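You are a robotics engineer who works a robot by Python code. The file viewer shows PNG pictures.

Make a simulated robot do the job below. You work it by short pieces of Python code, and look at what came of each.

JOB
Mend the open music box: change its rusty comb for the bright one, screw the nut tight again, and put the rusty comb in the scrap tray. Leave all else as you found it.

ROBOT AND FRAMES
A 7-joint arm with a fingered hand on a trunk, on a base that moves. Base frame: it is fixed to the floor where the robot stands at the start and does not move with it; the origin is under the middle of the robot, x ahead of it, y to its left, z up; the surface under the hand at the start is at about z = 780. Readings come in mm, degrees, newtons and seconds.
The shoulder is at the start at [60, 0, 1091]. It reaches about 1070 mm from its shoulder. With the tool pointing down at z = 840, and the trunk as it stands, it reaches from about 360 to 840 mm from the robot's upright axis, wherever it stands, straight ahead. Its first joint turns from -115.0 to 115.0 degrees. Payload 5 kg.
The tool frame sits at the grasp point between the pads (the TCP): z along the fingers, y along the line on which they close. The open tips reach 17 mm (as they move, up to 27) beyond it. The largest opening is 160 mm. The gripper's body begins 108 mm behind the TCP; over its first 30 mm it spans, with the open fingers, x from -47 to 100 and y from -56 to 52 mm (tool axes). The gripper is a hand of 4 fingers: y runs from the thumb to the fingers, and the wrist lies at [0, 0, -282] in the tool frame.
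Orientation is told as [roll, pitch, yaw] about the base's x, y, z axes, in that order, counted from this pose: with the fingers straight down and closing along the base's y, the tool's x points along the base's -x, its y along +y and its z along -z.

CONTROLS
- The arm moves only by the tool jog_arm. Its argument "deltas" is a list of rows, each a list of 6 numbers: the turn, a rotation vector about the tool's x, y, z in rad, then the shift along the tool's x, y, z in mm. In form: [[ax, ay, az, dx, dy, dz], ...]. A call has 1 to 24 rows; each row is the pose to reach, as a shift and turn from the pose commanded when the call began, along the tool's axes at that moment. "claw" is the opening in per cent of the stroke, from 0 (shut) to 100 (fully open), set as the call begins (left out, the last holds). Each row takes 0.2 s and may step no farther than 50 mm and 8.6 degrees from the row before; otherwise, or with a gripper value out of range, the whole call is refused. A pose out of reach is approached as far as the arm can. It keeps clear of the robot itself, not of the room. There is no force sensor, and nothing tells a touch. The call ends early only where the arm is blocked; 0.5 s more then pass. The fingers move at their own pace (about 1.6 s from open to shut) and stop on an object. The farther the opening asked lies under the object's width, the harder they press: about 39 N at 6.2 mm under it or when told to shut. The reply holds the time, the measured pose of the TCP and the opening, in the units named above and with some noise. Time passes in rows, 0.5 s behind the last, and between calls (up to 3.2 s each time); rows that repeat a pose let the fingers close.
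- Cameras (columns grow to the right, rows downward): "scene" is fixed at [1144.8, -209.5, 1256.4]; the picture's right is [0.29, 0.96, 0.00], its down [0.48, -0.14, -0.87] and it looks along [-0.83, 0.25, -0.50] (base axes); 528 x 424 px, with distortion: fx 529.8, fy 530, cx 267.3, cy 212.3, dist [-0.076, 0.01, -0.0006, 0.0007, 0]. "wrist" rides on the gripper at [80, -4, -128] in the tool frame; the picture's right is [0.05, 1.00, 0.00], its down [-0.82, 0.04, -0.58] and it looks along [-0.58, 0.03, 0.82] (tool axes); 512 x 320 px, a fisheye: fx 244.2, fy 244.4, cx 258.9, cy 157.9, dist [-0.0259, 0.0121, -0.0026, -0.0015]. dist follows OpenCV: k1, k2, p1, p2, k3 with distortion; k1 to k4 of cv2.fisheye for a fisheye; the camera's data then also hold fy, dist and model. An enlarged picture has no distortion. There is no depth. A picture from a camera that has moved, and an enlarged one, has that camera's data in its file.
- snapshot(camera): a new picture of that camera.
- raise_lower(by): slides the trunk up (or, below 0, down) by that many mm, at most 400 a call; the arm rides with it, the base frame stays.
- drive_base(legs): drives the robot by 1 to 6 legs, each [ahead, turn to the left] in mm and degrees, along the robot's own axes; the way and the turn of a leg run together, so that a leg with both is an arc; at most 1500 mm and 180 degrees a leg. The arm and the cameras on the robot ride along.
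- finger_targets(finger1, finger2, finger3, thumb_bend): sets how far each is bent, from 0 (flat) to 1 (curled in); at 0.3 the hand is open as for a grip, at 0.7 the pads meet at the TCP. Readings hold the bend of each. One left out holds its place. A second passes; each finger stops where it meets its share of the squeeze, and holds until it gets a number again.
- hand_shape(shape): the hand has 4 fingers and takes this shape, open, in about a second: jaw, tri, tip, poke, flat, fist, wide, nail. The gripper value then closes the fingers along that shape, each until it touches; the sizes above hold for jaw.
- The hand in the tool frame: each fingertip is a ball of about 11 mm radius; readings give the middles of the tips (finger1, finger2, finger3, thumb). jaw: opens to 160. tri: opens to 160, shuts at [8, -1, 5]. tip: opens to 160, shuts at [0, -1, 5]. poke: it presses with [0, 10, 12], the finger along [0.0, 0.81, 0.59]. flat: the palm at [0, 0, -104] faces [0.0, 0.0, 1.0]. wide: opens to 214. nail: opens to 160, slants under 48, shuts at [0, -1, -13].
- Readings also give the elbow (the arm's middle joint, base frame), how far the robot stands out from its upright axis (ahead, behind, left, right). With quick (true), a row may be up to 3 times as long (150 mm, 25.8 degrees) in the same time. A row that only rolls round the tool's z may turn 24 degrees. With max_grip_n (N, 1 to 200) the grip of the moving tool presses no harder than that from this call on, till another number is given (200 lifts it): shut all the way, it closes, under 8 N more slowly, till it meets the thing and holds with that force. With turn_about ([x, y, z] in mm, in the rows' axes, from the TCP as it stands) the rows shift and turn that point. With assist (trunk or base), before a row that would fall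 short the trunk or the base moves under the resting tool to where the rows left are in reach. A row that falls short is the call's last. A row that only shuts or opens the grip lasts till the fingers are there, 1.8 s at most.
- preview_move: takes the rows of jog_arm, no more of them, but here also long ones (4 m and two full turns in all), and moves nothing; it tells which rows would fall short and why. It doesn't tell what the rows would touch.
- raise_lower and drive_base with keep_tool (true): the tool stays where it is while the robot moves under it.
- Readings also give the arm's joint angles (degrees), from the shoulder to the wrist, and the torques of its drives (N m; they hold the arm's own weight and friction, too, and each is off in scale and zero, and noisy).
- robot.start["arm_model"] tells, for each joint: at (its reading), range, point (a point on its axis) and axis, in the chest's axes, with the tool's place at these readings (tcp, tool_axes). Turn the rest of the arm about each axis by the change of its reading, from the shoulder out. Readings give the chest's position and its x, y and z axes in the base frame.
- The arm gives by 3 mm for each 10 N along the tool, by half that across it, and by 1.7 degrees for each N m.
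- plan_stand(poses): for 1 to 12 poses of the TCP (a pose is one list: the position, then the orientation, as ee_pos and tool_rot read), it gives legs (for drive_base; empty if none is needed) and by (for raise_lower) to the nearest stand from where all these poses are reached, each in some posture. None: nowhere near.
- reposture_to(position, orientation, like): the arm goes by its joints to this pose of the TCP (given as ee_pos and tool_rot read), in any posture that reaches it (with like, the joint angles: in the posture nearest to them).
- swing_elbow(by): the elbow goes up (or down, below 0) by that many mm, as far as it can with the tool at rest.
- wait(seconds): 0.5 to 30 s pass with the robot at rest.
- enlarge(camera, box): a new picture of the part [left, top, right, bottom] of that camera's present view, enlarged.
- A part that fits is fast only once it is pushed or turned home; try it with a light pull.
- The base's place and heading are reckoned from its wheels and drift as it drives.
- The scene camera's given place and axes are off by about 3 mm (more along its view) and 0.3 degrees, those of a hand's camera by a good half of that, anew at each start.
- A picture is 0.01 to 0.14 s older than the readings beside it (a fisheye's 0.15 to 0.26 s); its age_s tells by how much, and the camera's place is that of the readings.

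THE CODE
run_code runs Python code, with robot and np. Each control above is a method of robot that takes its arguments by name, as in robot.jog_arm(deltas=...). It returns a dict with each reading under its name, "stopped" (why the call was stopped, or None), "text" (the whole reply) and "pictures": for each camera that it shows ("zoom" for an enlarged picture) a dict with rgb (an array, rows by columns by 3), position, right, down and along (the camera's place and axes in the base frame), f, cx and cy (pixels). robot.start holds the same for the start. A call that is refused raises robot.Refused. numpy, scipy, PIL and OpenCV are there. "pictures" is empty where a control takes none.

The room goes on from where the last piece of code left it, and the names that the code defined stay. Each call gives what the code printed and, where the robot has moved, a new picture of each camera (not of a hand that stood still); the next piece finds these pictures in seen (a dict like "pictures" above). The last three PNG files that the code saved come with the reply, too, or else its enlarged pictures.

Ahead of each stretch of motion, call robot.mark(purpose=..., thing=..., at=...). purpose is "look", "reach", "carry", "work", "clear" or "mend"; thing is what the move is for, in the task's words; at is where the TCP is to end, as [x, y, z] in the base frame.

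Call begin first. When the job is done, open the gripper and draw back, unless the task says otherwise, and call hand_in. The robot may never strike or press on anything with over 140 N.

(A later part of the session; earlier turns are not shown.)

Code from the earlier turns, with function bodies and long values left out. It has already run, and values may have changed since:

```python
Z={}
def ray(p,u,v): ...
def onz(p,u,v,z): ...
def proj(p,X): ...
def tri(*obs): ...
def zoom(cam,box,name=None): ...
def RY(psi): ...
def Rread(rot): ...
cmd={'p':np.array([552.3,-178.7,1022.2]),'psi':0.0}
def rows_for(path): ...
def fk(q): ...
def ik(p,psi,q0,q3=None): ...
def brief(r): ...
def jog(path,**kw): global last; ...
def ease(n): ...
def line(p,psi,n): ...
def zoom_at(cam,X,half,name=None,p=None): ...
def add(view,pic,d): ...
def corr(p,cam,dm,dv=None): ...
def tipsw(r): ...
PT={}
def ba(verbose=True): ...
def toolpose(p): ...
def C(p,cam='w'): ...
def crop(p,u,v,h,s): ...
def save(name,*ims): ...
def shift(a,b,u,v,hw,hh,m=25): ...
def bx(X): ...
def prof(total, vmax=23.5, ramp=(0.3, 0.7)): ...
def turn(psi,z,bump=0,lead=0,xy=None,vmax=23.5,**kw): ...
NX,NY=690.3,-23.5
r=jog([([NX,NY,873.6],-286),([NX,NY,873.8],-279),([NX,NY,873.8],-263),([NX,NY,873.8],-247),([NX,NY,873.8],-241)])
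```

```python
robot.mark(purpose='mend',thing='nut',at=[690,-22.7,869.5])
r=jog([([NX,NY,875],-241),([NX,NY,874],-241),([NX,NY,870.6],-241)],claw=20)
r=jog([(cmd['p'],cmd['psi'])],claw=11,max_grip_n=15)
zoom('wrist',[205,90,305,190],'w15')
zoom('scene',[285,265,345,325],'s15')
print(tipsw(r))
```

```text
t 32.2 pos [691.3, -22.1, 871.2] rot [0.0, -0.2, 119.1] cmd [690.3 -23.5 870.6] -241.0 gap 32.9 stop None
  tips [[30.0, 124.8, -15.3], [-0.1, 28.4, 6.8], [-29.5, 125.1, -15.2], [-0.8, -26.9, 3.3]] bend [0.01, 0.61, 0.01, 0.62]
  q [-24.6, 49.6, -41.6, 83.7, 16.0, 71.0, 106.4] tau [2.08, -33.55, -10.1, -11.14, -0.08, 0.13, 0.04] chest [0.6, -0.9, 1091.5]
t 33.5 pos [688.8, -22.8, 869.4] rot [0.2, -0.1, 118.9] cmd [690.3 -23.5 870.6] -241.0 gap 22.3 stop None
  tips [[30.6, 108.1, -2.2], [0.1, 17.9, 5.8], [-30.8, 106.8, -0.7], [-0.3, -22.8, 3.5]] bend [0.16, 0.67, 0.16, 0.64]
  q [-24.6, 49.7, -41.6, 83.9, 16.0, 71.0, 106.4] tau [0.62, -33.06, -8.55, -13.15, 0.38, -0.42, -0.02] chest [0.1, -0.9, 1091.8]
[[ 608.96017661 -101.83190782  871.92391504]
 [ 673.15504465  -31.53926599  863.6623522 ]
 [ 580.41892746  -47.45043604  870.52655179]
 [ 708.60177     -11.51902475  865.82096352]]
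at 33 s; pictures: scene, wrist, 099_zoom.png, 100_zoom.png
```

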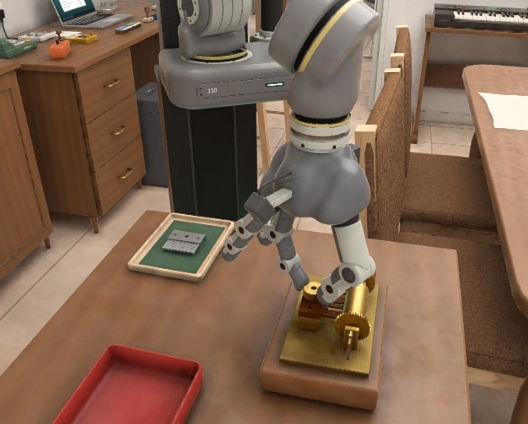

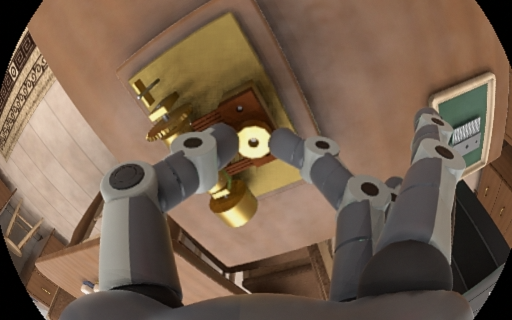

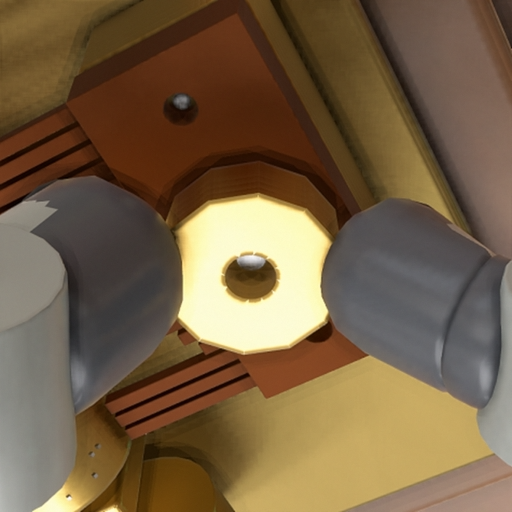

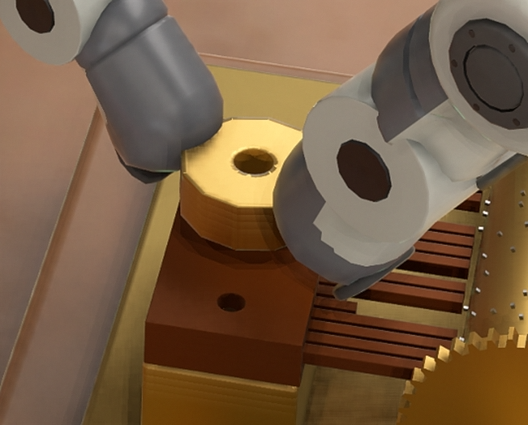

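```python
robot.mark(purpose='work',thing='nut',at=[690,-22.7,872])
r=robot.finger_targets(finger1=0,finger3=0);last=r;brief(r)
if min(r['fingertips'][0][1],r['fingertips'][2][1])>112 and r['ee_pos'][2]<872:
    r=turn(74,872.6)
zoom('wrist',[205,90,305,190],'w16')
zoom('wrist',[237,122,277,162],'w16b')
print(tipsw(r))
```

```text
t 34.4 pos [688.8, -22.7, 869.5] rot [0.2, -0.1, 118.9] cmd [690.3 -23.5 870.6] -241.0 gap 133.8 stop None
  tips [[29.7, 122.2, -13.4], [0.1, 17.9, 5.8], [-29.9, 114.3, -6.3], [-0.3, -22.8, 3.5]] bend [0.02, 0.66, 0.1, 0.64]
  q [-24.6, 49.7, -41.6, 83.9, 16.0, 71.0, 106.4] tau [1.42, -32.74, -8.83, -12.84, 0.4, -0.45, -0.02] chest [0.1, -0.9, 1091.8]
t 38.0 pos [686.4, -21.0, 876.1] rot [0.2, 0.1, 74.6] cmd [690.3 -23.5 872.6] 74.0 gap 120.9 stop None
  tips [[29.9, 118.4, -8.6], [-0.3, 12.1, 4.5], [-29.9, 113.8, -5.0], [0.2, -14.9, -0.4]] bend [0.06, 0.7, 0.1, 0.66]
  q [21.6, 45.4, 29.9, 83.9, -43.4, 67.7, -168.7] tau [3.93, -27.41, 0.26, -13.85, -1.19, -3.4, -0.02] chest [-0.7, 0.7, 1092.1]
[[564.34480299 -18.37756157 885.16541232]
 [674.79697337 -17.5008919  871.64174749]
 [584.64605535  38.0509576  881.44501213]
 [700.71333028 -25.14936607 876.44833539]]
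at 38 s; pictures: scene, wrist, 104_zoom.png, 105_zoom.png
```

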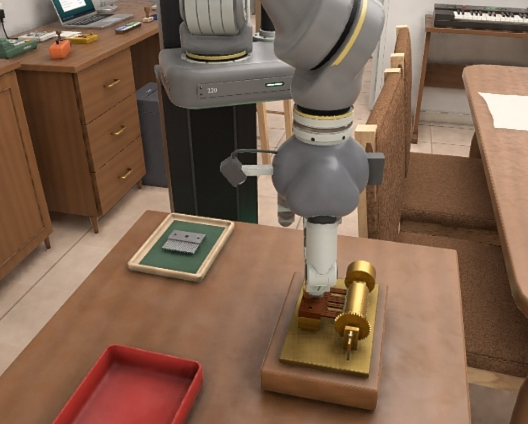

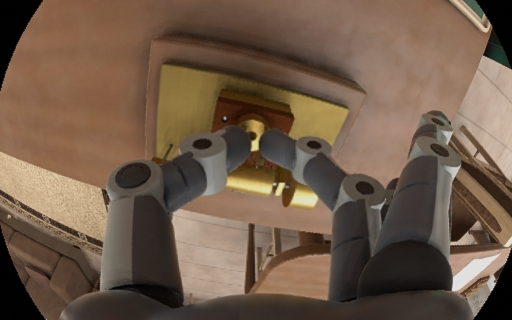

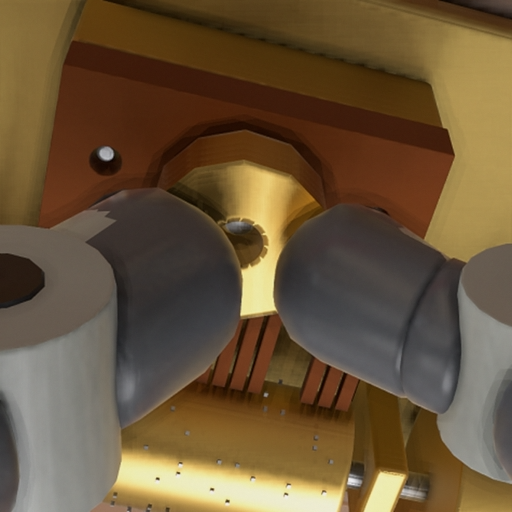

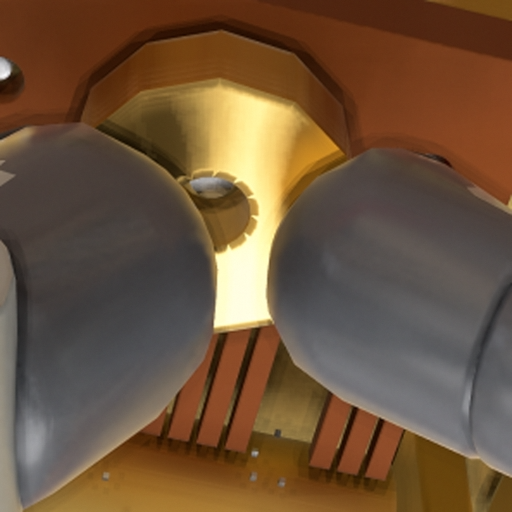

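```python
robot.mark(purpose='reach',thing='nut',at=[690,-22.7,870])
r=turn(-286,871.3,bump=1.5,lead=2,claw=21)
zoom('wrist',[205,90,305,190],'w17')
zoom('wrist',[237,122,277,162],'w17b')
z=zoom('scene',[270,245,400,385],'box17')
for u,v in [(150,85),(410,125),(100,345),(358,390),(340,60),(305,320)]:
    print((u,v),shift(Z['box0'],z,u,v,16,16,12))
```

```text
t 43.2 pos [689.0, -23.8, 870.6] rot [0.2, 0.2, 73.5] cmd [690.3 -23.5 871.3] -286.0 gap 33.8 stop None
  tips [[30.2, 124.8, -14.9], [0.0, 27.9, 6.8], [-30.3, 123.2, -12.4], [0.5, -29.5, 4.5]] bend [0.02, 0.62, 0.02, 0.61]
  q [-30.4, 54.6, -52.7, 83.7, 24.3, 76.4, 144.5] tau [1.65, -31.4, -11.5, -9.89, -0.15, 0.15, -0.03] chest [0.1, 0.3, 1092.2]
(150, 85) (-0.92, 1.72, 0.83)
(410, 125) (-0.67, 1.13, 0.94)
(100, 345) (0.53, 3.35, 0.94)
(358, 390) (1.05, 2.08, 0.99)
(340, 60) (-0.59, 1.12, 0.98)
(305, 320) (0.9, 2.34, 0.96)
at 43 s; pictures: scene, wrist, 108_zoom.png, 109_zoom.png, 110_zoom.png
```

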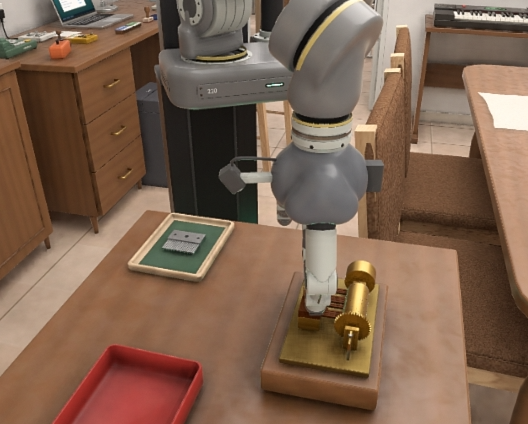

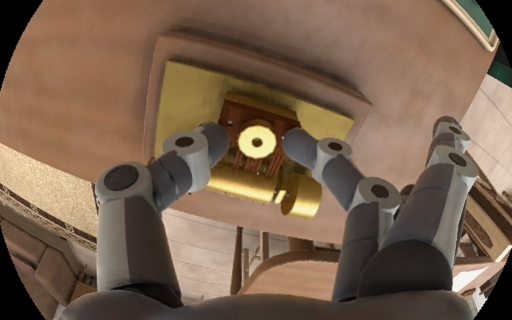

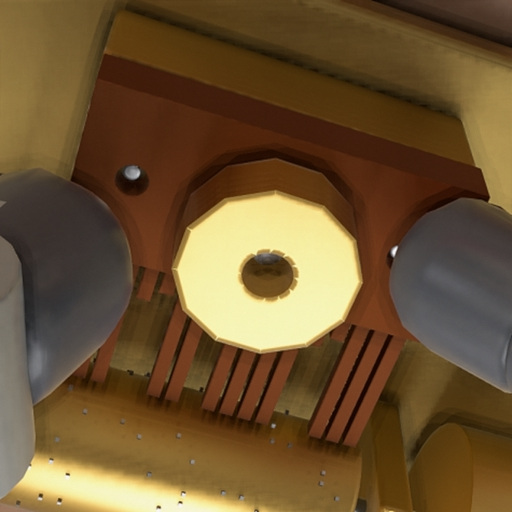

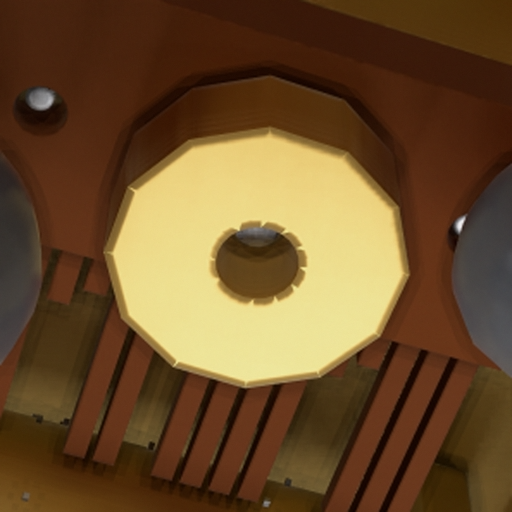

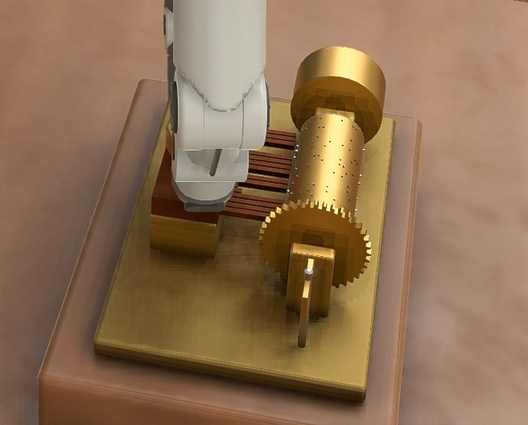

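```python
robot.mark(purpose='work',thing='nut',at=[690,-22.7,870])
r=jog([(cmd['p'],cmd['psi'])],claw=12.5,max_grip_n=10)
zoom('wrist',[205,90,305,190],'w18')
ok=r['finger_gap']<24.5 and r['ee_pos'][2]<872
if ok:
    r=turn(-166,871.3)
    zoom('scene',[285,265,345,325],'s18')
```

```text
t 44.5 pos [690.1, -22.0, 871.0] rot [0.2, 0.2, 73.8] cmd [690.3 -23.5 871.3] -286.0 gap 20.4 stop None
  tips [[29.7, 110.1, -4.0], [-0.1, 19.9, 5.8], [-30.2, 107.3, -2.3], [0.2, -21.9, 2.8]] bend [0.14, 0.65, 0.15, 0.65]
  q [-30.4, 54.6, -52.6, 83.8, 24.2, 76.3, 144.2] tau [1.7, -32.37, -12.33, -10.84, 0.0, -0.4, -0.13] chest [-0.1, 0.5, 1092.2]
t 46.6 pos [690.5, -23.1, 871.4] rot [0.0, -0.3, -166.0] cmd [690.3 -23.5 871.3] -166.0 gap 21.7 stop None
  tips [[30.4, 101.3, 2.6], [-0.1, 19.9, 5.8], [-29.5, 103.0, -0.3], [0.2, -23.3, 3.7]] bend [0.22, 0.65, 0.2, 0.64]
  q [-13.0, 44.4, -22.7, 83.5, 0.9, 65.8, 43.5] tau [1.47, -31.77, -6.36, -12.36, -0.1, 0.12, 0.06] chest [0.1, 0.4, 1092.1]
at 47 s; pictures: scene, wrist, 113_zoom.png, 115_zoom.png
```

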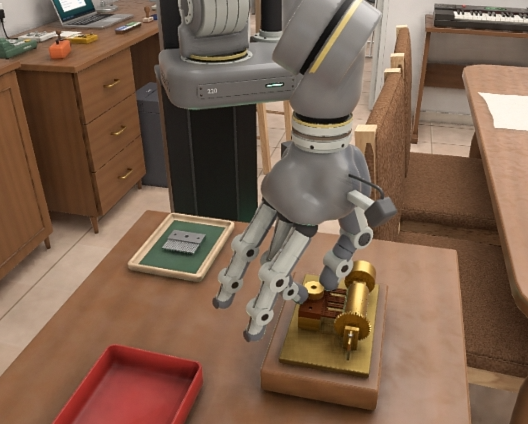

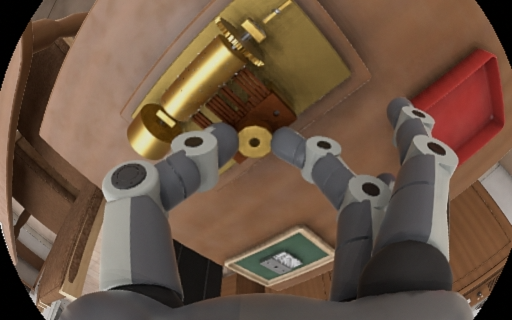

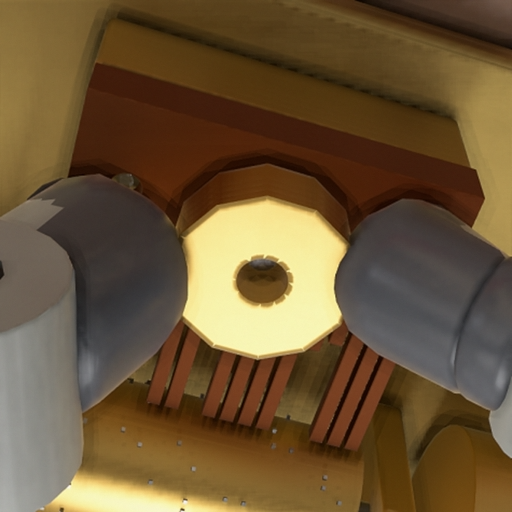

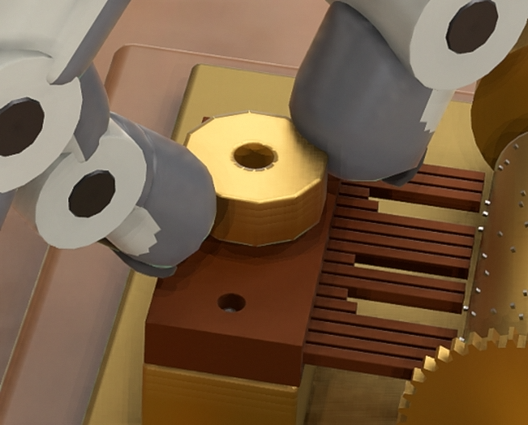

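```python
r=robot.finger_targets(finger1=0,finger3=0);last=r;brief(r)
if min(r['fingertips'][0][1],r['fingertips'][2][1])>110 and r['ee_pos'][2]<873:
    r=turn(74,871.3)
zoom('wrist',[205,90,305,190],'w19')
zoom('scene',[285,265,345,325],'s19')
```

```text
t 47.6 pos [690.5, -23.2, 871.3] rot [0.0, -0.4, -166.1] cmd [690.3 -23.5 871.3] -166.0 gap 131.4 stop None
  tips [[30.6, 119.0, -9.3], [-0.1, 19.9, 5.8], [-29.7, 119.9, -11.1], [0.2, -23.3, 3.7]] bend [0.07, 0.66, 0.06, 0.64]
  q [-13.1, 44.4, -22.7, 83.5, 1.0, 65.8, 43.7] tau [2.63, -32.45, -6.33, -11.37, -0.08, 0.06, -0.09] chest [0.1, 0.4, 1092.2]
t 50.6 pos [690.0, -22.9, 871.6] rot [0.1, -0.1, 74.2] cmd [690.3 -23.5 871.3] 74.0 gap 137.5 stop None
  tips [[29.6, 125.0, -15.3], [-0.4, 20.6, 6.1], [-29.2, 122.1, -13.2], [0.3, -22.8, 2.9]] bend [0.0, 0.65, 0.05, 0.64]
  q [21.9, 45.8, 29.9, 83.9, -43.3, 66.9, -168.2] tau [2.33, -32.33, 2.19, -12.28, -0.46, -0.09, -0.12] chest [0.0, 0.4, 1092.1]
at 51 s; pictures: scene, wrist, 119_zoom.png, 120_zoom.png
```

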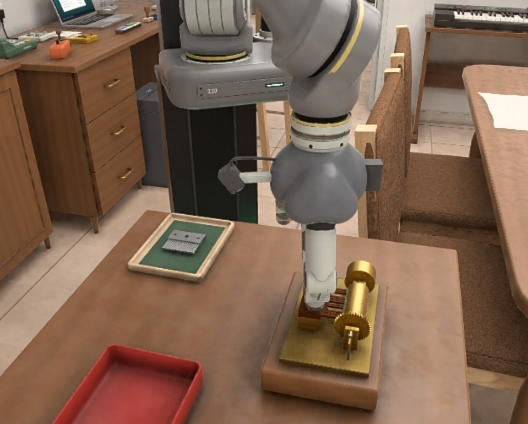

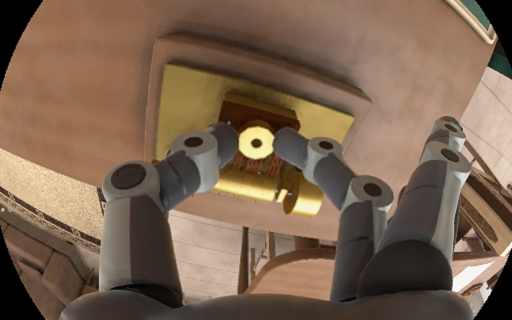

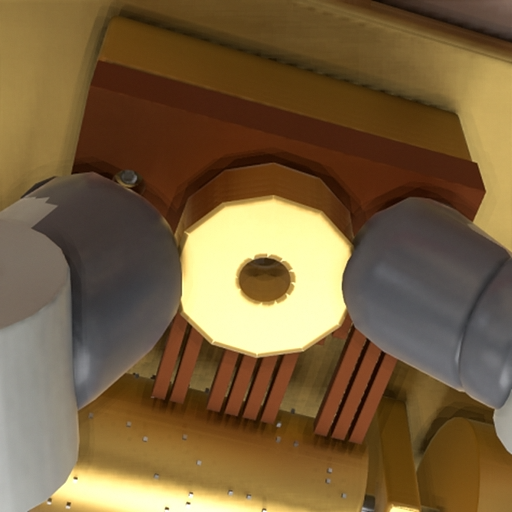

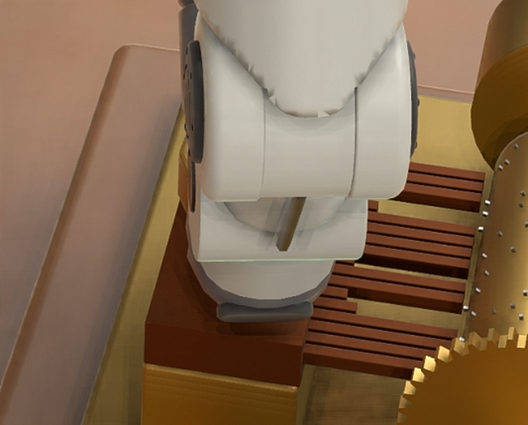

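```python
r=jog([([NX,NY,873.3],74),([NX,NY,873.5],74)])
z=zoom('wrist',[205,90,305,190],'w20')
print('nut',shift(Z['w19'],z,265,280,40,35),'comb',shift(Z['w19'],z,110,75,30,30),shift(Z['w19'],z,460,170,30,30))
```

```text
t 51.2 pos [689.2, -22.4, 872.6] rot [0.1, -0.2, 73.9] cmd [690.3 -23.5 873.5] 74.0 gap 137.1 stop None
  tips [[29.6, 125.0, -15.3], [-0.4, 20.6, 6.1], [-29.2, 122.1, -13.2], [0.3, -22.8, 2.9]] bend [0.0, 0.65, 0.05, 0.64]
  q [21.8, 45.7, 29.8, 83.9, -43.2, 67.1, -168.1] tau [3.01, -33.49, 3.37, -12.32, -0.18, -0.17, -0.01] chest [0.1, 0.4, 1092.1]
nut (0.22, -4.22, 1.0) comb (2.14, -4.75, 0.99) (-0.84, -1.44, 1.0)
at 51 s; pictures: scene, wrist, 123_zoom.png
```

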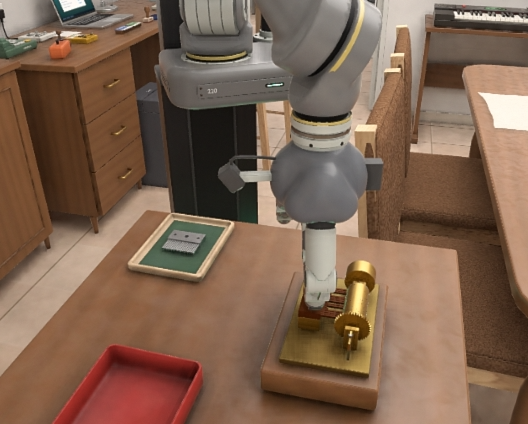

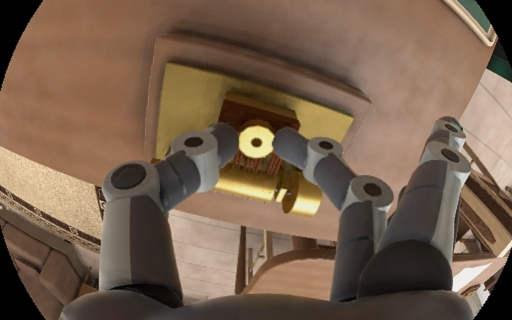

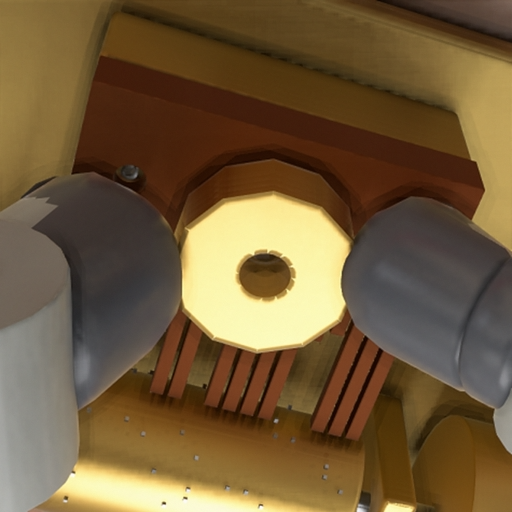

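```python
def height(z):
    a=shift(Z['w19'],z,265,280,36,32,30);b=shift(Z['w19'],z,110,72,26,26,55);c=shift(Z['w19'],z,460,160,26,26,55)
    return a,b,c,round(3.0+(a[1]-(b[1]+c[1])/2*1.15)/4.0,2)
def cycle(zg,lift=2.6):
    global last
    robot.mark(purpose='reach',thing='nut',at=[690,-22.7,zg])
    r=turn(-286,zg,bump=1.0,lead=1,claw=21)
    robot.mark(purpose='work',thing='nut',at=[690,-22.7,zg+lift])
    r=jog([(cmd['p'],cmd['psi'])],claw=11.5,max_grip_n=11)
    if not(r['finger_gap']<24.5 and r['ee_pos'][2]<zg+1.5): print('grip?');return False
    a=zoom('wrist',[205,90,305,190]);print(height(a))
    r=robot.finger_targets(finger1=0,finger3=0);last=r;brief(r)
    if min(r['fingertips'][0][1],r['fingertips'][2][1])<110: print('idle?');return False
    p0=cmd['p'].copy()
    path=[(p0+[0,0,t+(lift-1)*max(0,(t-0.8)/0.2)],-286+360*t) for t in prof(360)]
    r=jog(path)
    a=zoom('wrist',[205,90,305,190],'wl');print(height(a))
    return True
print(height(Z['w18']),height(Z['w20']),height(Z['w11']))
cycle(871.5)
```

```text
((-2.31, 1.42, 0.99), (-2.6, 2.68, 0.99), (-0.94, 6.64, 1.0), 2.02) ((0.22, -4.22, 1.0), (2.15, -4.74, 0.99), (-0.81, -1.43, 1.0), 2.83) ((-2.65, -2.64, 0.9), (0.13, 1.31, 0.99), (-2.09, 8.26, 1.0), 0.96)
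t 56.1 pos [690.1, -21.9, 871.0] rot [0.0, 0.1, 73.5] cmd [690.3 -23.5 871.5] -286.0 gap 33.2 stop None
  tips [[30.3, 122.8, -14.0], [-0.4, 26.5, 5.7], [-29.9, 124.9, -14.4], [0.1, -28.5, 4.3]] bend [0.02, 0.62, 0.01, 0.61]
  q [-29.8, 53.8, -51.3, 83.9, 23.4, 75.4, 145.4] tau [1.77, -31.72, -11.63, -9.9, -0.1, 0.03, 0.02] chest [0.1, 0.4, 1092.2]
t 57.4 pos [689.6, -21.7, 870.5] rot [0.0, 0.0, 73.8] cmd [690.3 -23.5 871.5] -286.0 gap 21.9 stop None
  tips [[29.8, 108.2, -2.1], [-0.5, 19.8, 5.5], [-29.7, 108.6, -1.5], [-0.3, -20.5, 2.9]] bend [0.15, 0.65, 0.16, 0.65]
  q [-29.7, 53.8, -51.2, 83.9, 23.4, 75.3, 145.2] tau [1.72, -32.87, -12.76, -11.19, -0.06, -0.41, -0.08] chest [0.0, 0.4, 1092.2]
((1.33, 3.11, 1.0), (2.35, 1.3, 0.99), (1.98, 4.92, 1.0), 2.88)
t 58.3 pos [689.6, -23.1, 870.7] rot [0.0, 0.0, 73.8] cmd [690.3 -23.5 871.5] -286.0 gap 133.5 stop None
  tips [[29.9, 122.3, -12.5], [-0.5, 21.0, 5.1], [-29.4, 116.2, -6.7], [0.1, -21.9, 2.6]] bend [0.03, 0.65, 0.09, 0.64]
  q [-29.7, 53.7, -51.2, 83.9, 23.3, 75.3, 145.2] tau [2.21, -32.48, -12.29, -10.94, -0.01, -0.59, -0.08] chest [0.0, 0.5, 1092.1]
t 62.3 pos [689.0, -22.6, 872.8] rot [0.0, 0.1, 74.4] cmd [690.3 -23.5 874.1] 74.0 gap 137.6 stop None
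  tips [[28.9, 126.4, -15.7], [-0.5, 21.0, 5.1], [-29.3, 123.3, -13.1], [0.1, -21.9, 2.6]] bend [0.0, 0.65, 0.02, 0.64]
  q [22.2, 45.8, 30.6, 83.8, -44.2, 67.4, -168.1] tau [2.58, -33.66, 2.43, -12.29, -0.3, -0.24, 0.04] chest [0.1, 0.4, 1092.2]
((0.76, -2.08, 1.0), (-1.71, 2.16, 0.99), (-1.97, -10.76, 1.0), 3.72)
at 62 s; pictures: scene, wrist, 127_zoom.png, 130_zoom.png
```

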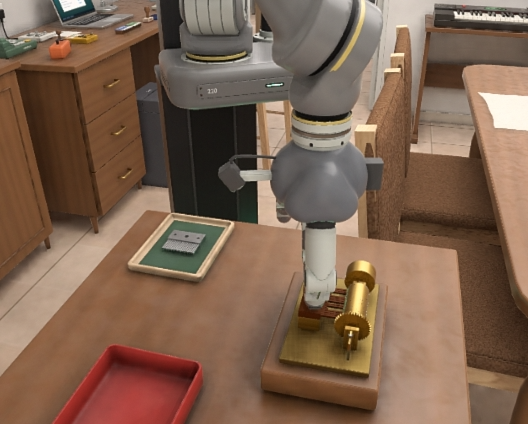

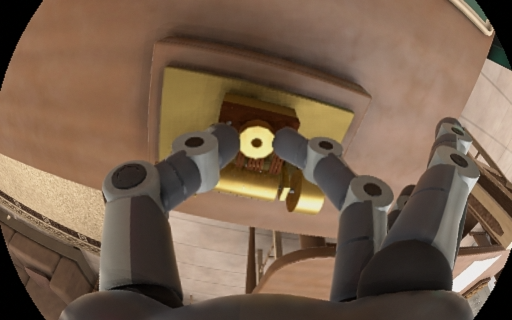

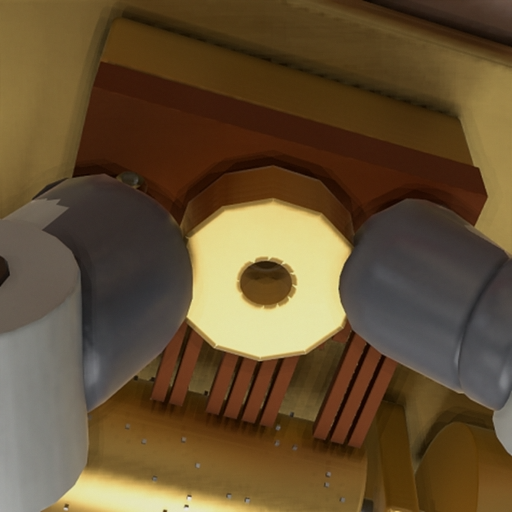

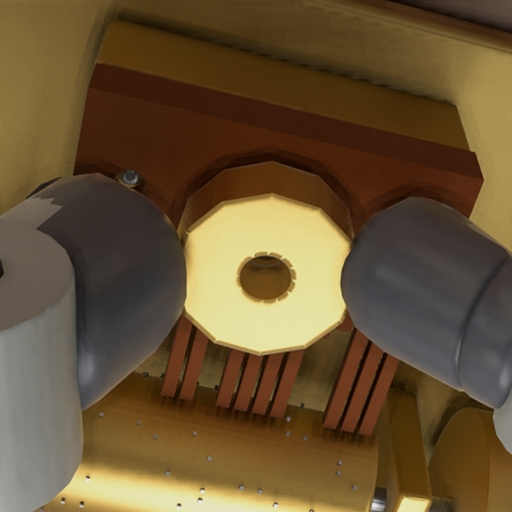

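```python
cycle(871.6)
```

```text
t 67.2 pos [688.3, -23.0, 870.6] rot [0.0, 0.1, 74.0] cmd [690.3 -23.5 871.6] -286.0 gap 32.3 stop None
  tips [[30.2, 125.1, -15.2], [0.0, 26.4, 6.1], [-29.4, 123.3, -15.3], [-0.3, -28.4, 4.6]] bend [0.01, 0.62, 0.02, 0.62]
  q [-29.9, 53.9, -51.5, 83.9, 23.5, 75.5, 144.7] tau [2.25, -30.37, -12.22, -10.55, -0.12, 0.37, 0.04] chest [0.1, 0.4, 1092.4]
t 68.3 pos [688.1, -22.9, 870.1] rot [0.1, 0.1, 74.0] cmd [690.3 -23.5 871.6] -286.0 gap 21.9 stop None
  tips [[29.5, 113.2, -5.8], [0.0, 19.9, 6.0], [-30.0, 113.2, -5.5], [-0.3, -22.5, 3.5]] bend [0.12, 0.66, 0.12, 0.65]
  q [-29.9, 53.9, -51.5, 83.9, 23.5, 75.6, 144.7] tau [1.8, -32.24, -12.44, -10.65, -0.06, -0.06, -0.02] chest [0.1, 0.4, 1092.4]
((-2.56, 8.62, 0.99), (-1.07, 2.28, 0.99), (-2.02, 6.94, 1.0), 3.83)
t 69.2 pos [688.2, -22.9, 870.1] rot [0.1, 0.1, 74.0] cmd [690.3 -23.5 871.6] -286.0 gap 136.6 stop None
  tips [[29.8, 124.6, -14.6], [0.0, 19.9, 6.0], [-30.2, 124.1, -15.2], [-0.3, -22.5, 3.5]] bend [0.01, 0.66, 0.02, 0.65]
  q [-29.9, 53.9, -51.5, 83.9, 23.5, 75.6, 144.7] tau [2.18, -32.48, -12.3, -10.41, -0.08, -0.18, -0.09] chest [0.1, 0.4, 1092.4]
t 73.3 pos [690.9, -23.5, 873.3] rot [0.0, 0.0, 74.2] cmd [690.3 -23.5 874.2] 74.0 gap 137.0 stop None
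  tips [[30.0, 126.3, -15.3], [0.0, 19.9, 6.0], [-30.0, 124.2, -14.6], [-0.3, -22.5, 3.5]] bend [0.0, 0.66, 0.01, 0.65]
  q [22.0, 45.8, 30.3, 83.8, -43.9, 67.4, -168.1] tau [1.46, -33.79, 3.27, -11.38, -0.08, -0.23, 0.02] chest [0.1, 0.4, 1092.4]
((-2.56, 7.14, 0.98), (4.37, -5.78, 0.99), (-1.17, -3.96, 1.0), 6.19)
at 73 s; pictures: scene, wrist, 134_zoom.png, 137_zoom.png
```

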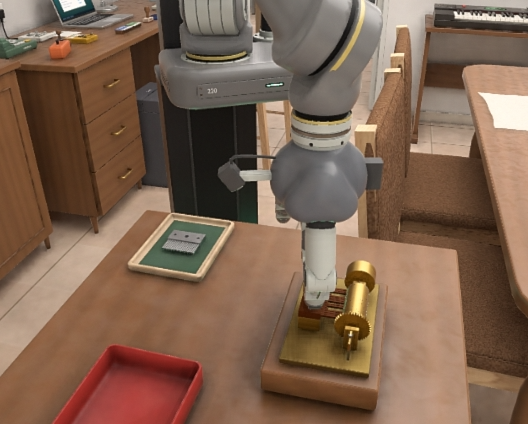

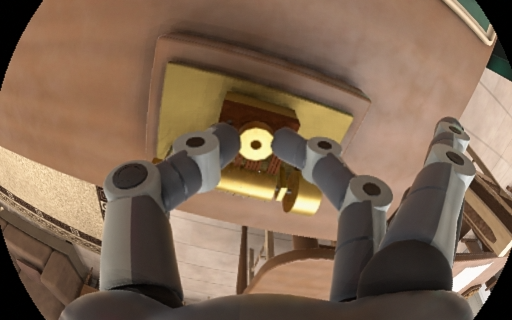

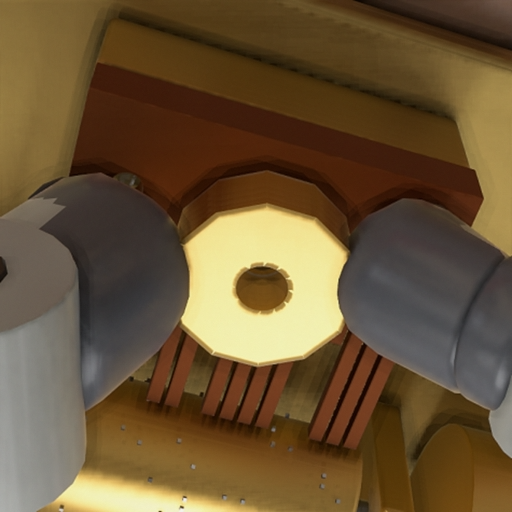

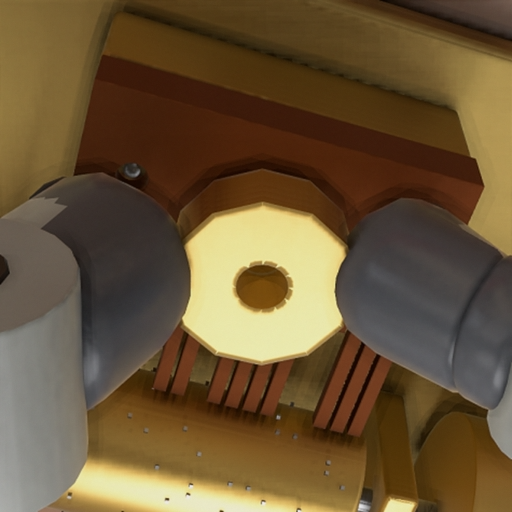

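```python
Z['w21']=Z['wl']
robot.mark(purpose='carry',thing='nut',at=[690,-22.7,877])
r=jog([([NX,NY,875.7],74),([NX,NY,877.2],74)])
z=zoom('wrist',[205,90,305,190],'w22');print(height(z))
zoom('scene',[285,265,345,325],'s22')
```

```text
t 73.9 pos [690.0, -23.1, 876.0] rot [0.1, 0.0, 73.9] cmd [690.3 -23.5 877.2] 74.0 gap 137.0 stop None
  tips [[30.0, 126.3, -15.3], [0.0, 19.9, 6.0], [-30.0, 124.2, -14.6], [-0.3, -22.5, 3.5]] bend [0.0, 0.66, 0.01, 0.65]
  q [22.0, 45.5, 30.3, 83.7, -43.8, 67.6, -168.0] tau [2.13, -32.74, 3.66, -12.07, 0.02, 0.28, -0.04] chest [0.1, 0.3, 1092.4]
((-2.63, 7.16, 0.99), (5.35, -7.9, 0.99), (-2.3, -4.59, 0.99), 6.59)
at 74 s; pictures: scene, wrist, 140_zoom.png, 141_zoom.png
```

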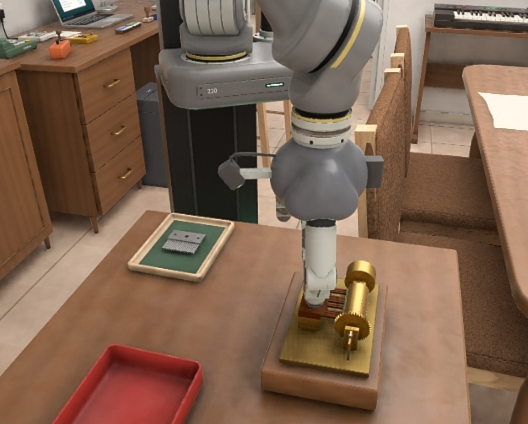

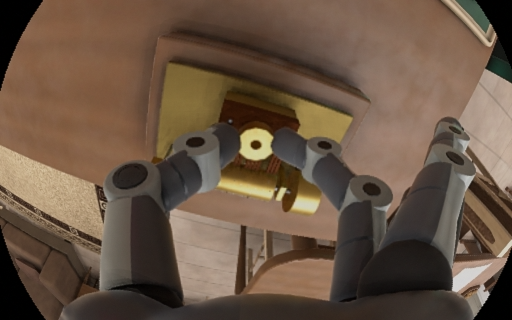

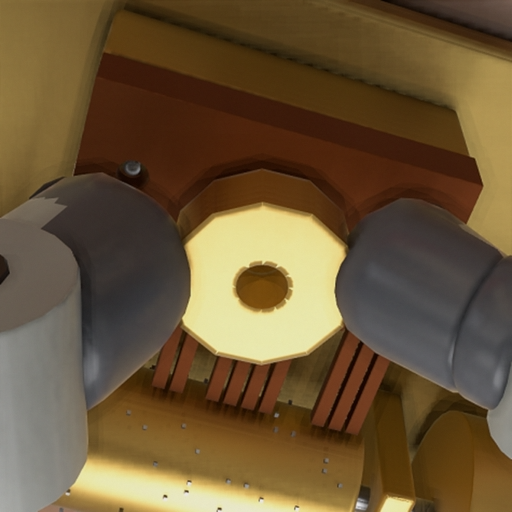

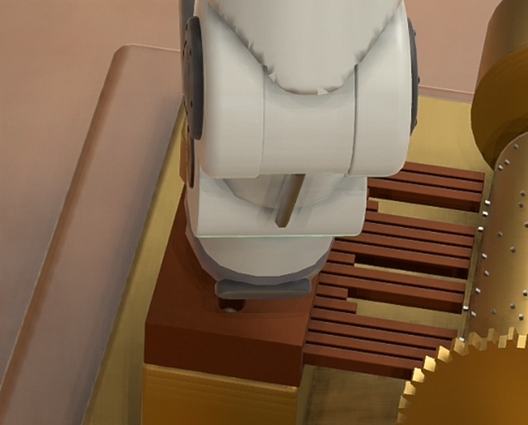

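```python
def smooth(pts,n):
    # pts: list of (x,y,z,psi) after the present pose; smooth spline, eased in time
    from scipy.interpolate import PchipInterpolator
    P=np.array([[*cmd['p'],cmd['psi']]]+[list(p) for p in pts],float)
    d=np.r_[0,np.cumsum(np.maximum(np.linalg.norm(np.diff(P[:,:3],axis=0),axis=1),np.abs(np.diff(P[:,3]))*2)**0.6)]
    f=PchipInterpolator(d/d[-1],P)
    t=np.arange(1,n+1)/n;s=0.25*t+0.75*(0.5-0.5*np.cos(np.pi*t))
    Q=f(s);A=np.vstack([P[:1],Q])
    print('max step',np.linalg.norm(np.diff(A[:,:3],axis=0),axis=1).max().round(1),np.abs(np.diff(A[:,3])).max().round(1))
    return [(q[:3],q[3]) for q in Q]
def settle():
    global last
    last=robot.wait(seconds=0.5);brief(last);return last
robot.mark(purpose='carry',thing='nut',at=[622,2,836])
r=jog(smooth([(NX,NY,890,74),(660,-10,893,48),(623,1,880,16),(622.5,1,856,13.7)],16))
settle()
Z['w23']=robot.snapshot(camera='wrist')['pictures']['wrist']
zoom('wrist',[195,70,315,190],'w23z')
zoom('scene',[265,235,365,335],'s23')
zoom('scene',[290,275,340,325],'s23b')
```

```text
max step 12.6 9.9
Traceback (most recent call last):
  File "code39", line 16, in <module>
    r=jog(smooth([(NX,NY,890,74),(660,-10,893,48),(623,1,880,16),(622.5,1,856,13.7)],16))
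  File "code7", line 15, in jog
    r=robot.jog_arm(deltas=rows_for(path),**kw)
Refused: row 7 steps farther than a row can; nothing moved
at 74 s; pictures: scene, wrist
```

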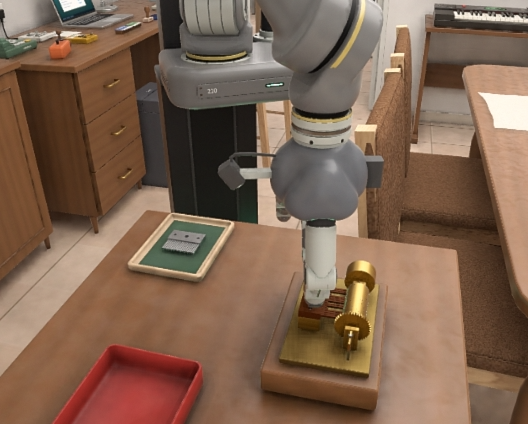

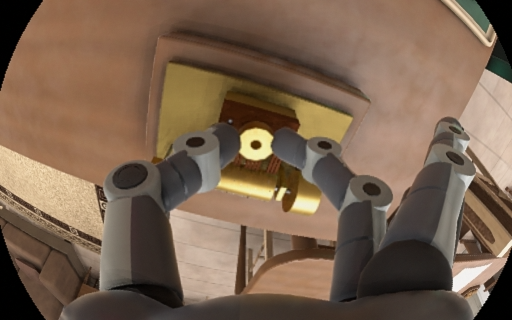

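```python
def settle():
    global last
    last=robot.wait(seconds=0.5);brief(last);return last
r=jog(smooth([(NX,NY,890,72),(660,-10,893,48),(623,1,880,21),(622.5,1,856,13.7)],17))
settle()
Z['w23']=robot.snapshot(camera='wrist')['pictures']['wrist']
zoom('wrist',[195,70,315,190],'w23z')
zoom('scene',[265,235,365,335],'s23')
zoom('scene',[290,275,340,325],'s23b')
```

```text
max step 12.7 7.5
t 77.5 pos [622.4, 2.1, 855.7] rot [-0.1, -0.3, 13.7] cmd [622.5   1.  856. ] 13.7 gap 137.0 stop None
  tips [[30.0, 126.3, -15.3], [0.0, 19.9, 6.0], [-30.0, 124.2, -14.6], [-0.3, -22.5, 3.5]] bend [0.0, 0.66, 0.01, 0.65]
  q [15.2, 36.5, 20.1, 99.8, -30.9, 54.1, -105.3] tau [1.69, -29.79, 1.14, -10.7, 0.03, 0.04, 0.02] chest [0.0, 0.4, 1092.4]
t 78.0 pos [622.6, 2.1, 855.9] rot [-0.2, -0.2, 13.9] cmd [622.5   1.  856. ] 13.7 gap 137.0 stop None
  tips [[30.0, 126.3, -15.3], [0.0, 19.9, 6.0], [-30.0, 124.2, -14.6], [-0.3, -22.5, 3.5]] bend [0.0, 0.66, 0.01, 0.65]
  q [15.2, 36.5, 20.1, 99.8, -30.9, 54.1, -105.4] tau [1.14, -29.2, 0.8, -11.52, 0.06, 0.16, -0.1] chest [0.1, 0.3, 1092.4]
at 78 s; pictures: scene, wrist, 148_zoom.png, 149_zoom.png, 150_zoom.png
```

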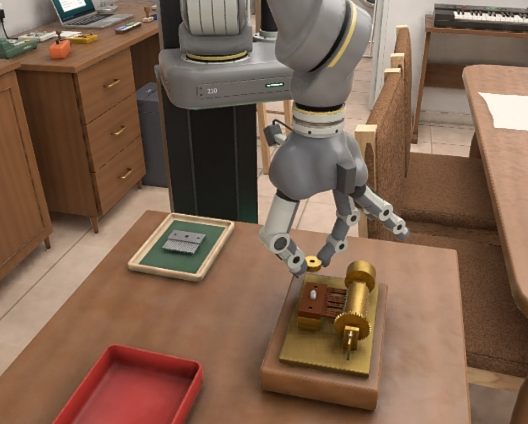

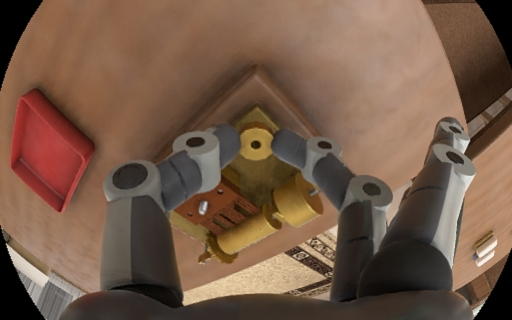

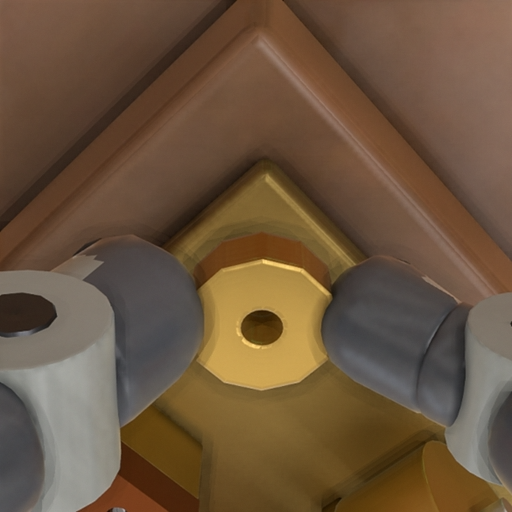

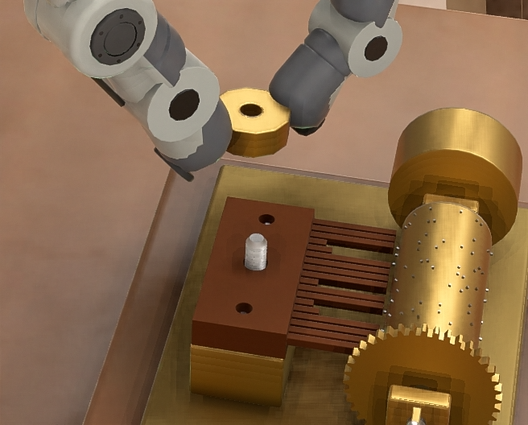

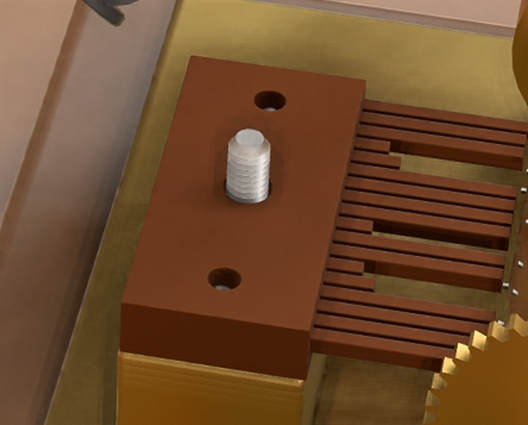

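```python
q=C(Z['w23z']);s=C(Z['s23'],'s')
print('corner',onz(q,267,172,820.5),onz(s,222,167,820.5),tri((q,267,172),(s,222,167)))
print('edges',onz(q,175,255,820.5),onz(q,352,268,820.5))
nutX,e=tri((q,262,327),(s,251,109));print('nut top',nutX,e,nutX-last['ee_pos'])
print(onz(q,262,327,853.7))
s=C(Z['s23b'],'s')
for nm,u,v in [('hA',224,278),('hB',270,101),('cAb',121,302),('cBb',190,56),('cBf',366,80),('cAf',311,331)]:
    print(nm,onz(s,u,v,851.3).round(2),PT[nm].round(2))
zoom('scene',[298,248,333,283],'s23c')
zoom('wrist',[175,175,255,255],'w23c')
```

```text
corner [610.7784829   -1.73884238 820.5       ] [607.44093953  -1.26654444 820.5       ] (array([609.90977704,  -2.10443533, 822.49857417]), [0.13528739594836736, 0.13528739594837377])
edges [631.88851105 -13.69478748 820.5       ] [624.85814827  19.40282871 820.5       ]
nut top [622.77204254   1.34636172 853.20454173] [0.18558023953610253, 0.18558023953609487] [ 0.17204254 -0.75363828 -2.69545827]
[622.40588655   1.07931023 853.7       ]
hA [707.31 -32.9  851.3 ] [706.46 -32.7  851.52]
hB [672.91 -12.73 851.3 ] [672.47 -11.66 851.21]
cAb [707.82 -48.08 851.3 ] [706.61 -47.8  851.39]
cBb [659.58 -20.11 851.3 ] [659.   -18.77 851.27]
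cBf [672.46   2.41 851.3 ] [672.23   3.29 851.11]
cAf [720.94 -25.52 851.3 ] [719.81 -25.88 851.25]
at 78 s; pictures: 152_zoom.png, 153_zoom.png
```

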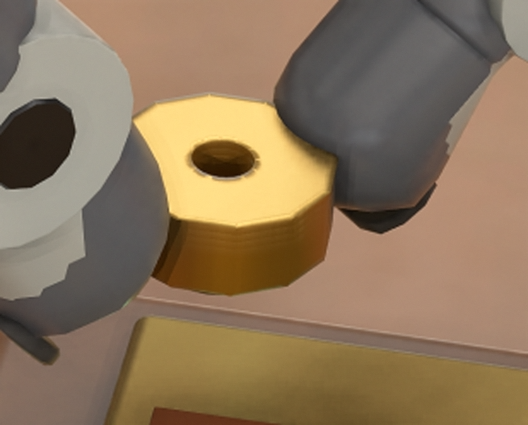

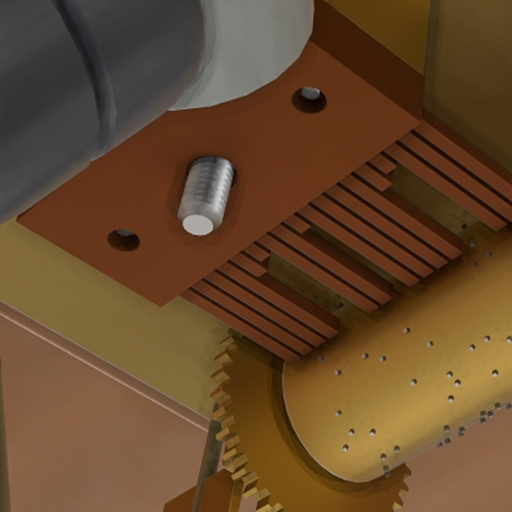

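```python
robot.mark(purpose='carry',thing='nut',at=[621.6,1.7,837.5])
r=jog(smooth([(621.5,0.6,837.6,13.7)],6))
zoom('scene',[290,255,340,305],'s24')
zoom('wrist',[205,90,305,190],'w24')
```

```text
max step 4.2 0.0
t 79.5 pos [621.4, 1.1, 840.3] rot [0.0, -0.4, 13.8] cmd [621.5   0.6 837.6] 13.7 gap 137.1 stop None
  tips [[30.0, 126.3, -15.3], [0.4, 18.8, 5.2], [-29.9, 126.1, -16.6], [0.1, -22.9, 4.1]] bend [0.0, 0.66, 0.01, 0.65]
  q [15.1, 38.0, 19.8, 100.1, -30.9, 52.0, -104.4] tau [2.75, -25.61, 0.08, -8.39, -0.18, -0.14, -0.05] chest [-0.4, 0.4, 1092.5]
at 80 s; pictures: scene, wrist, 155_zoom.png, 156_zoom.png
```

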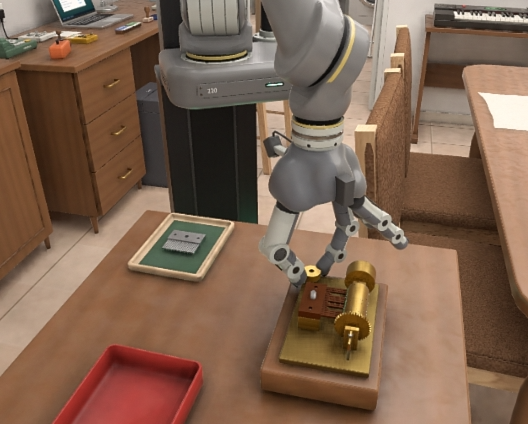

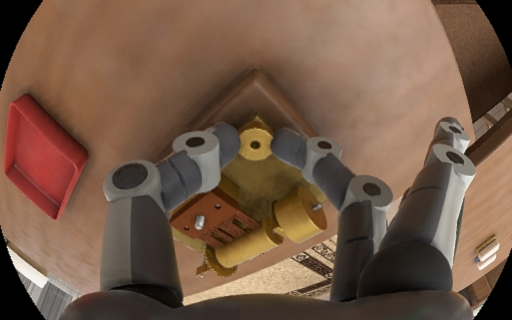

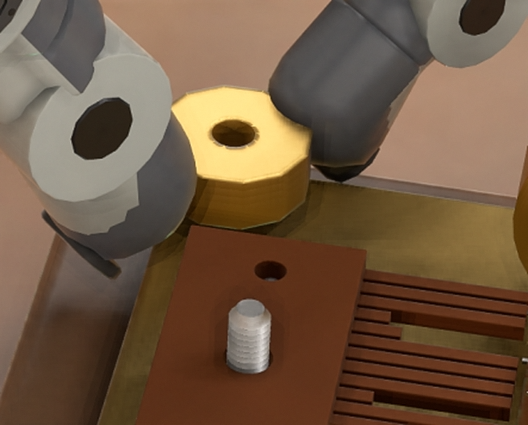

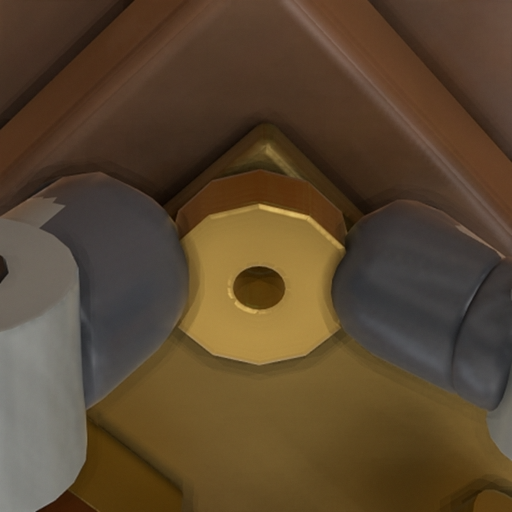

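```python
settle()
zoom('wrist',[205,90,305,190],'w24')
zoom('scene',[290,255,340,305],'s24')
q=C(Z['w24']);s=C(Z['s24'],'s')
print(tri((q,259,289),(s,234,132)))
print(onz(q,266,143,822.5),onz(q,266,124,817.5))
print(tipsw(last))
```

```text
t 80.0 pos [621.5, 0.7, 839.7] rot [0.0, -0.4, 13.9] cmd [621.5   0.6 837.6] 13.7 gap 137.0 stop None
  tips [[30.0, 126.3, -15.3], [0.9, 19.8, 5.5], [-29.9, 126.1, -16.6], [0.0, -21.7, 3.1]] bend [0.0, 0.66, 0.0, 0.65]
  q [15.2, 38.0, 19.8, 100.1, -30.8, 51.9, -104.5] tau [1.75, -25.3, 0.89, -9.23, -0.11, -0.12, 0.01] chest [-0.4, 0.3, 1092.4]
(array([624.03771599,   0.96428867, 838.5524111 ]), [0.16006405819083064, 0.16006405819085257])
[611.58057697  -1.73078254 822.5       ] [611.17148595  -1.87927376 817.5       ]
[[561.93472804 116.06916643 854.79018934]
 [615.90713375  19.71321039 834.1938509 ]
 [620.11846405 130.26215199 856.50833515]
 [626.73395668 -20.35934866 836.60007554]]
at 80 s; pictures: scene, wrist, 159_zoom.png, 160_zoom.png
```

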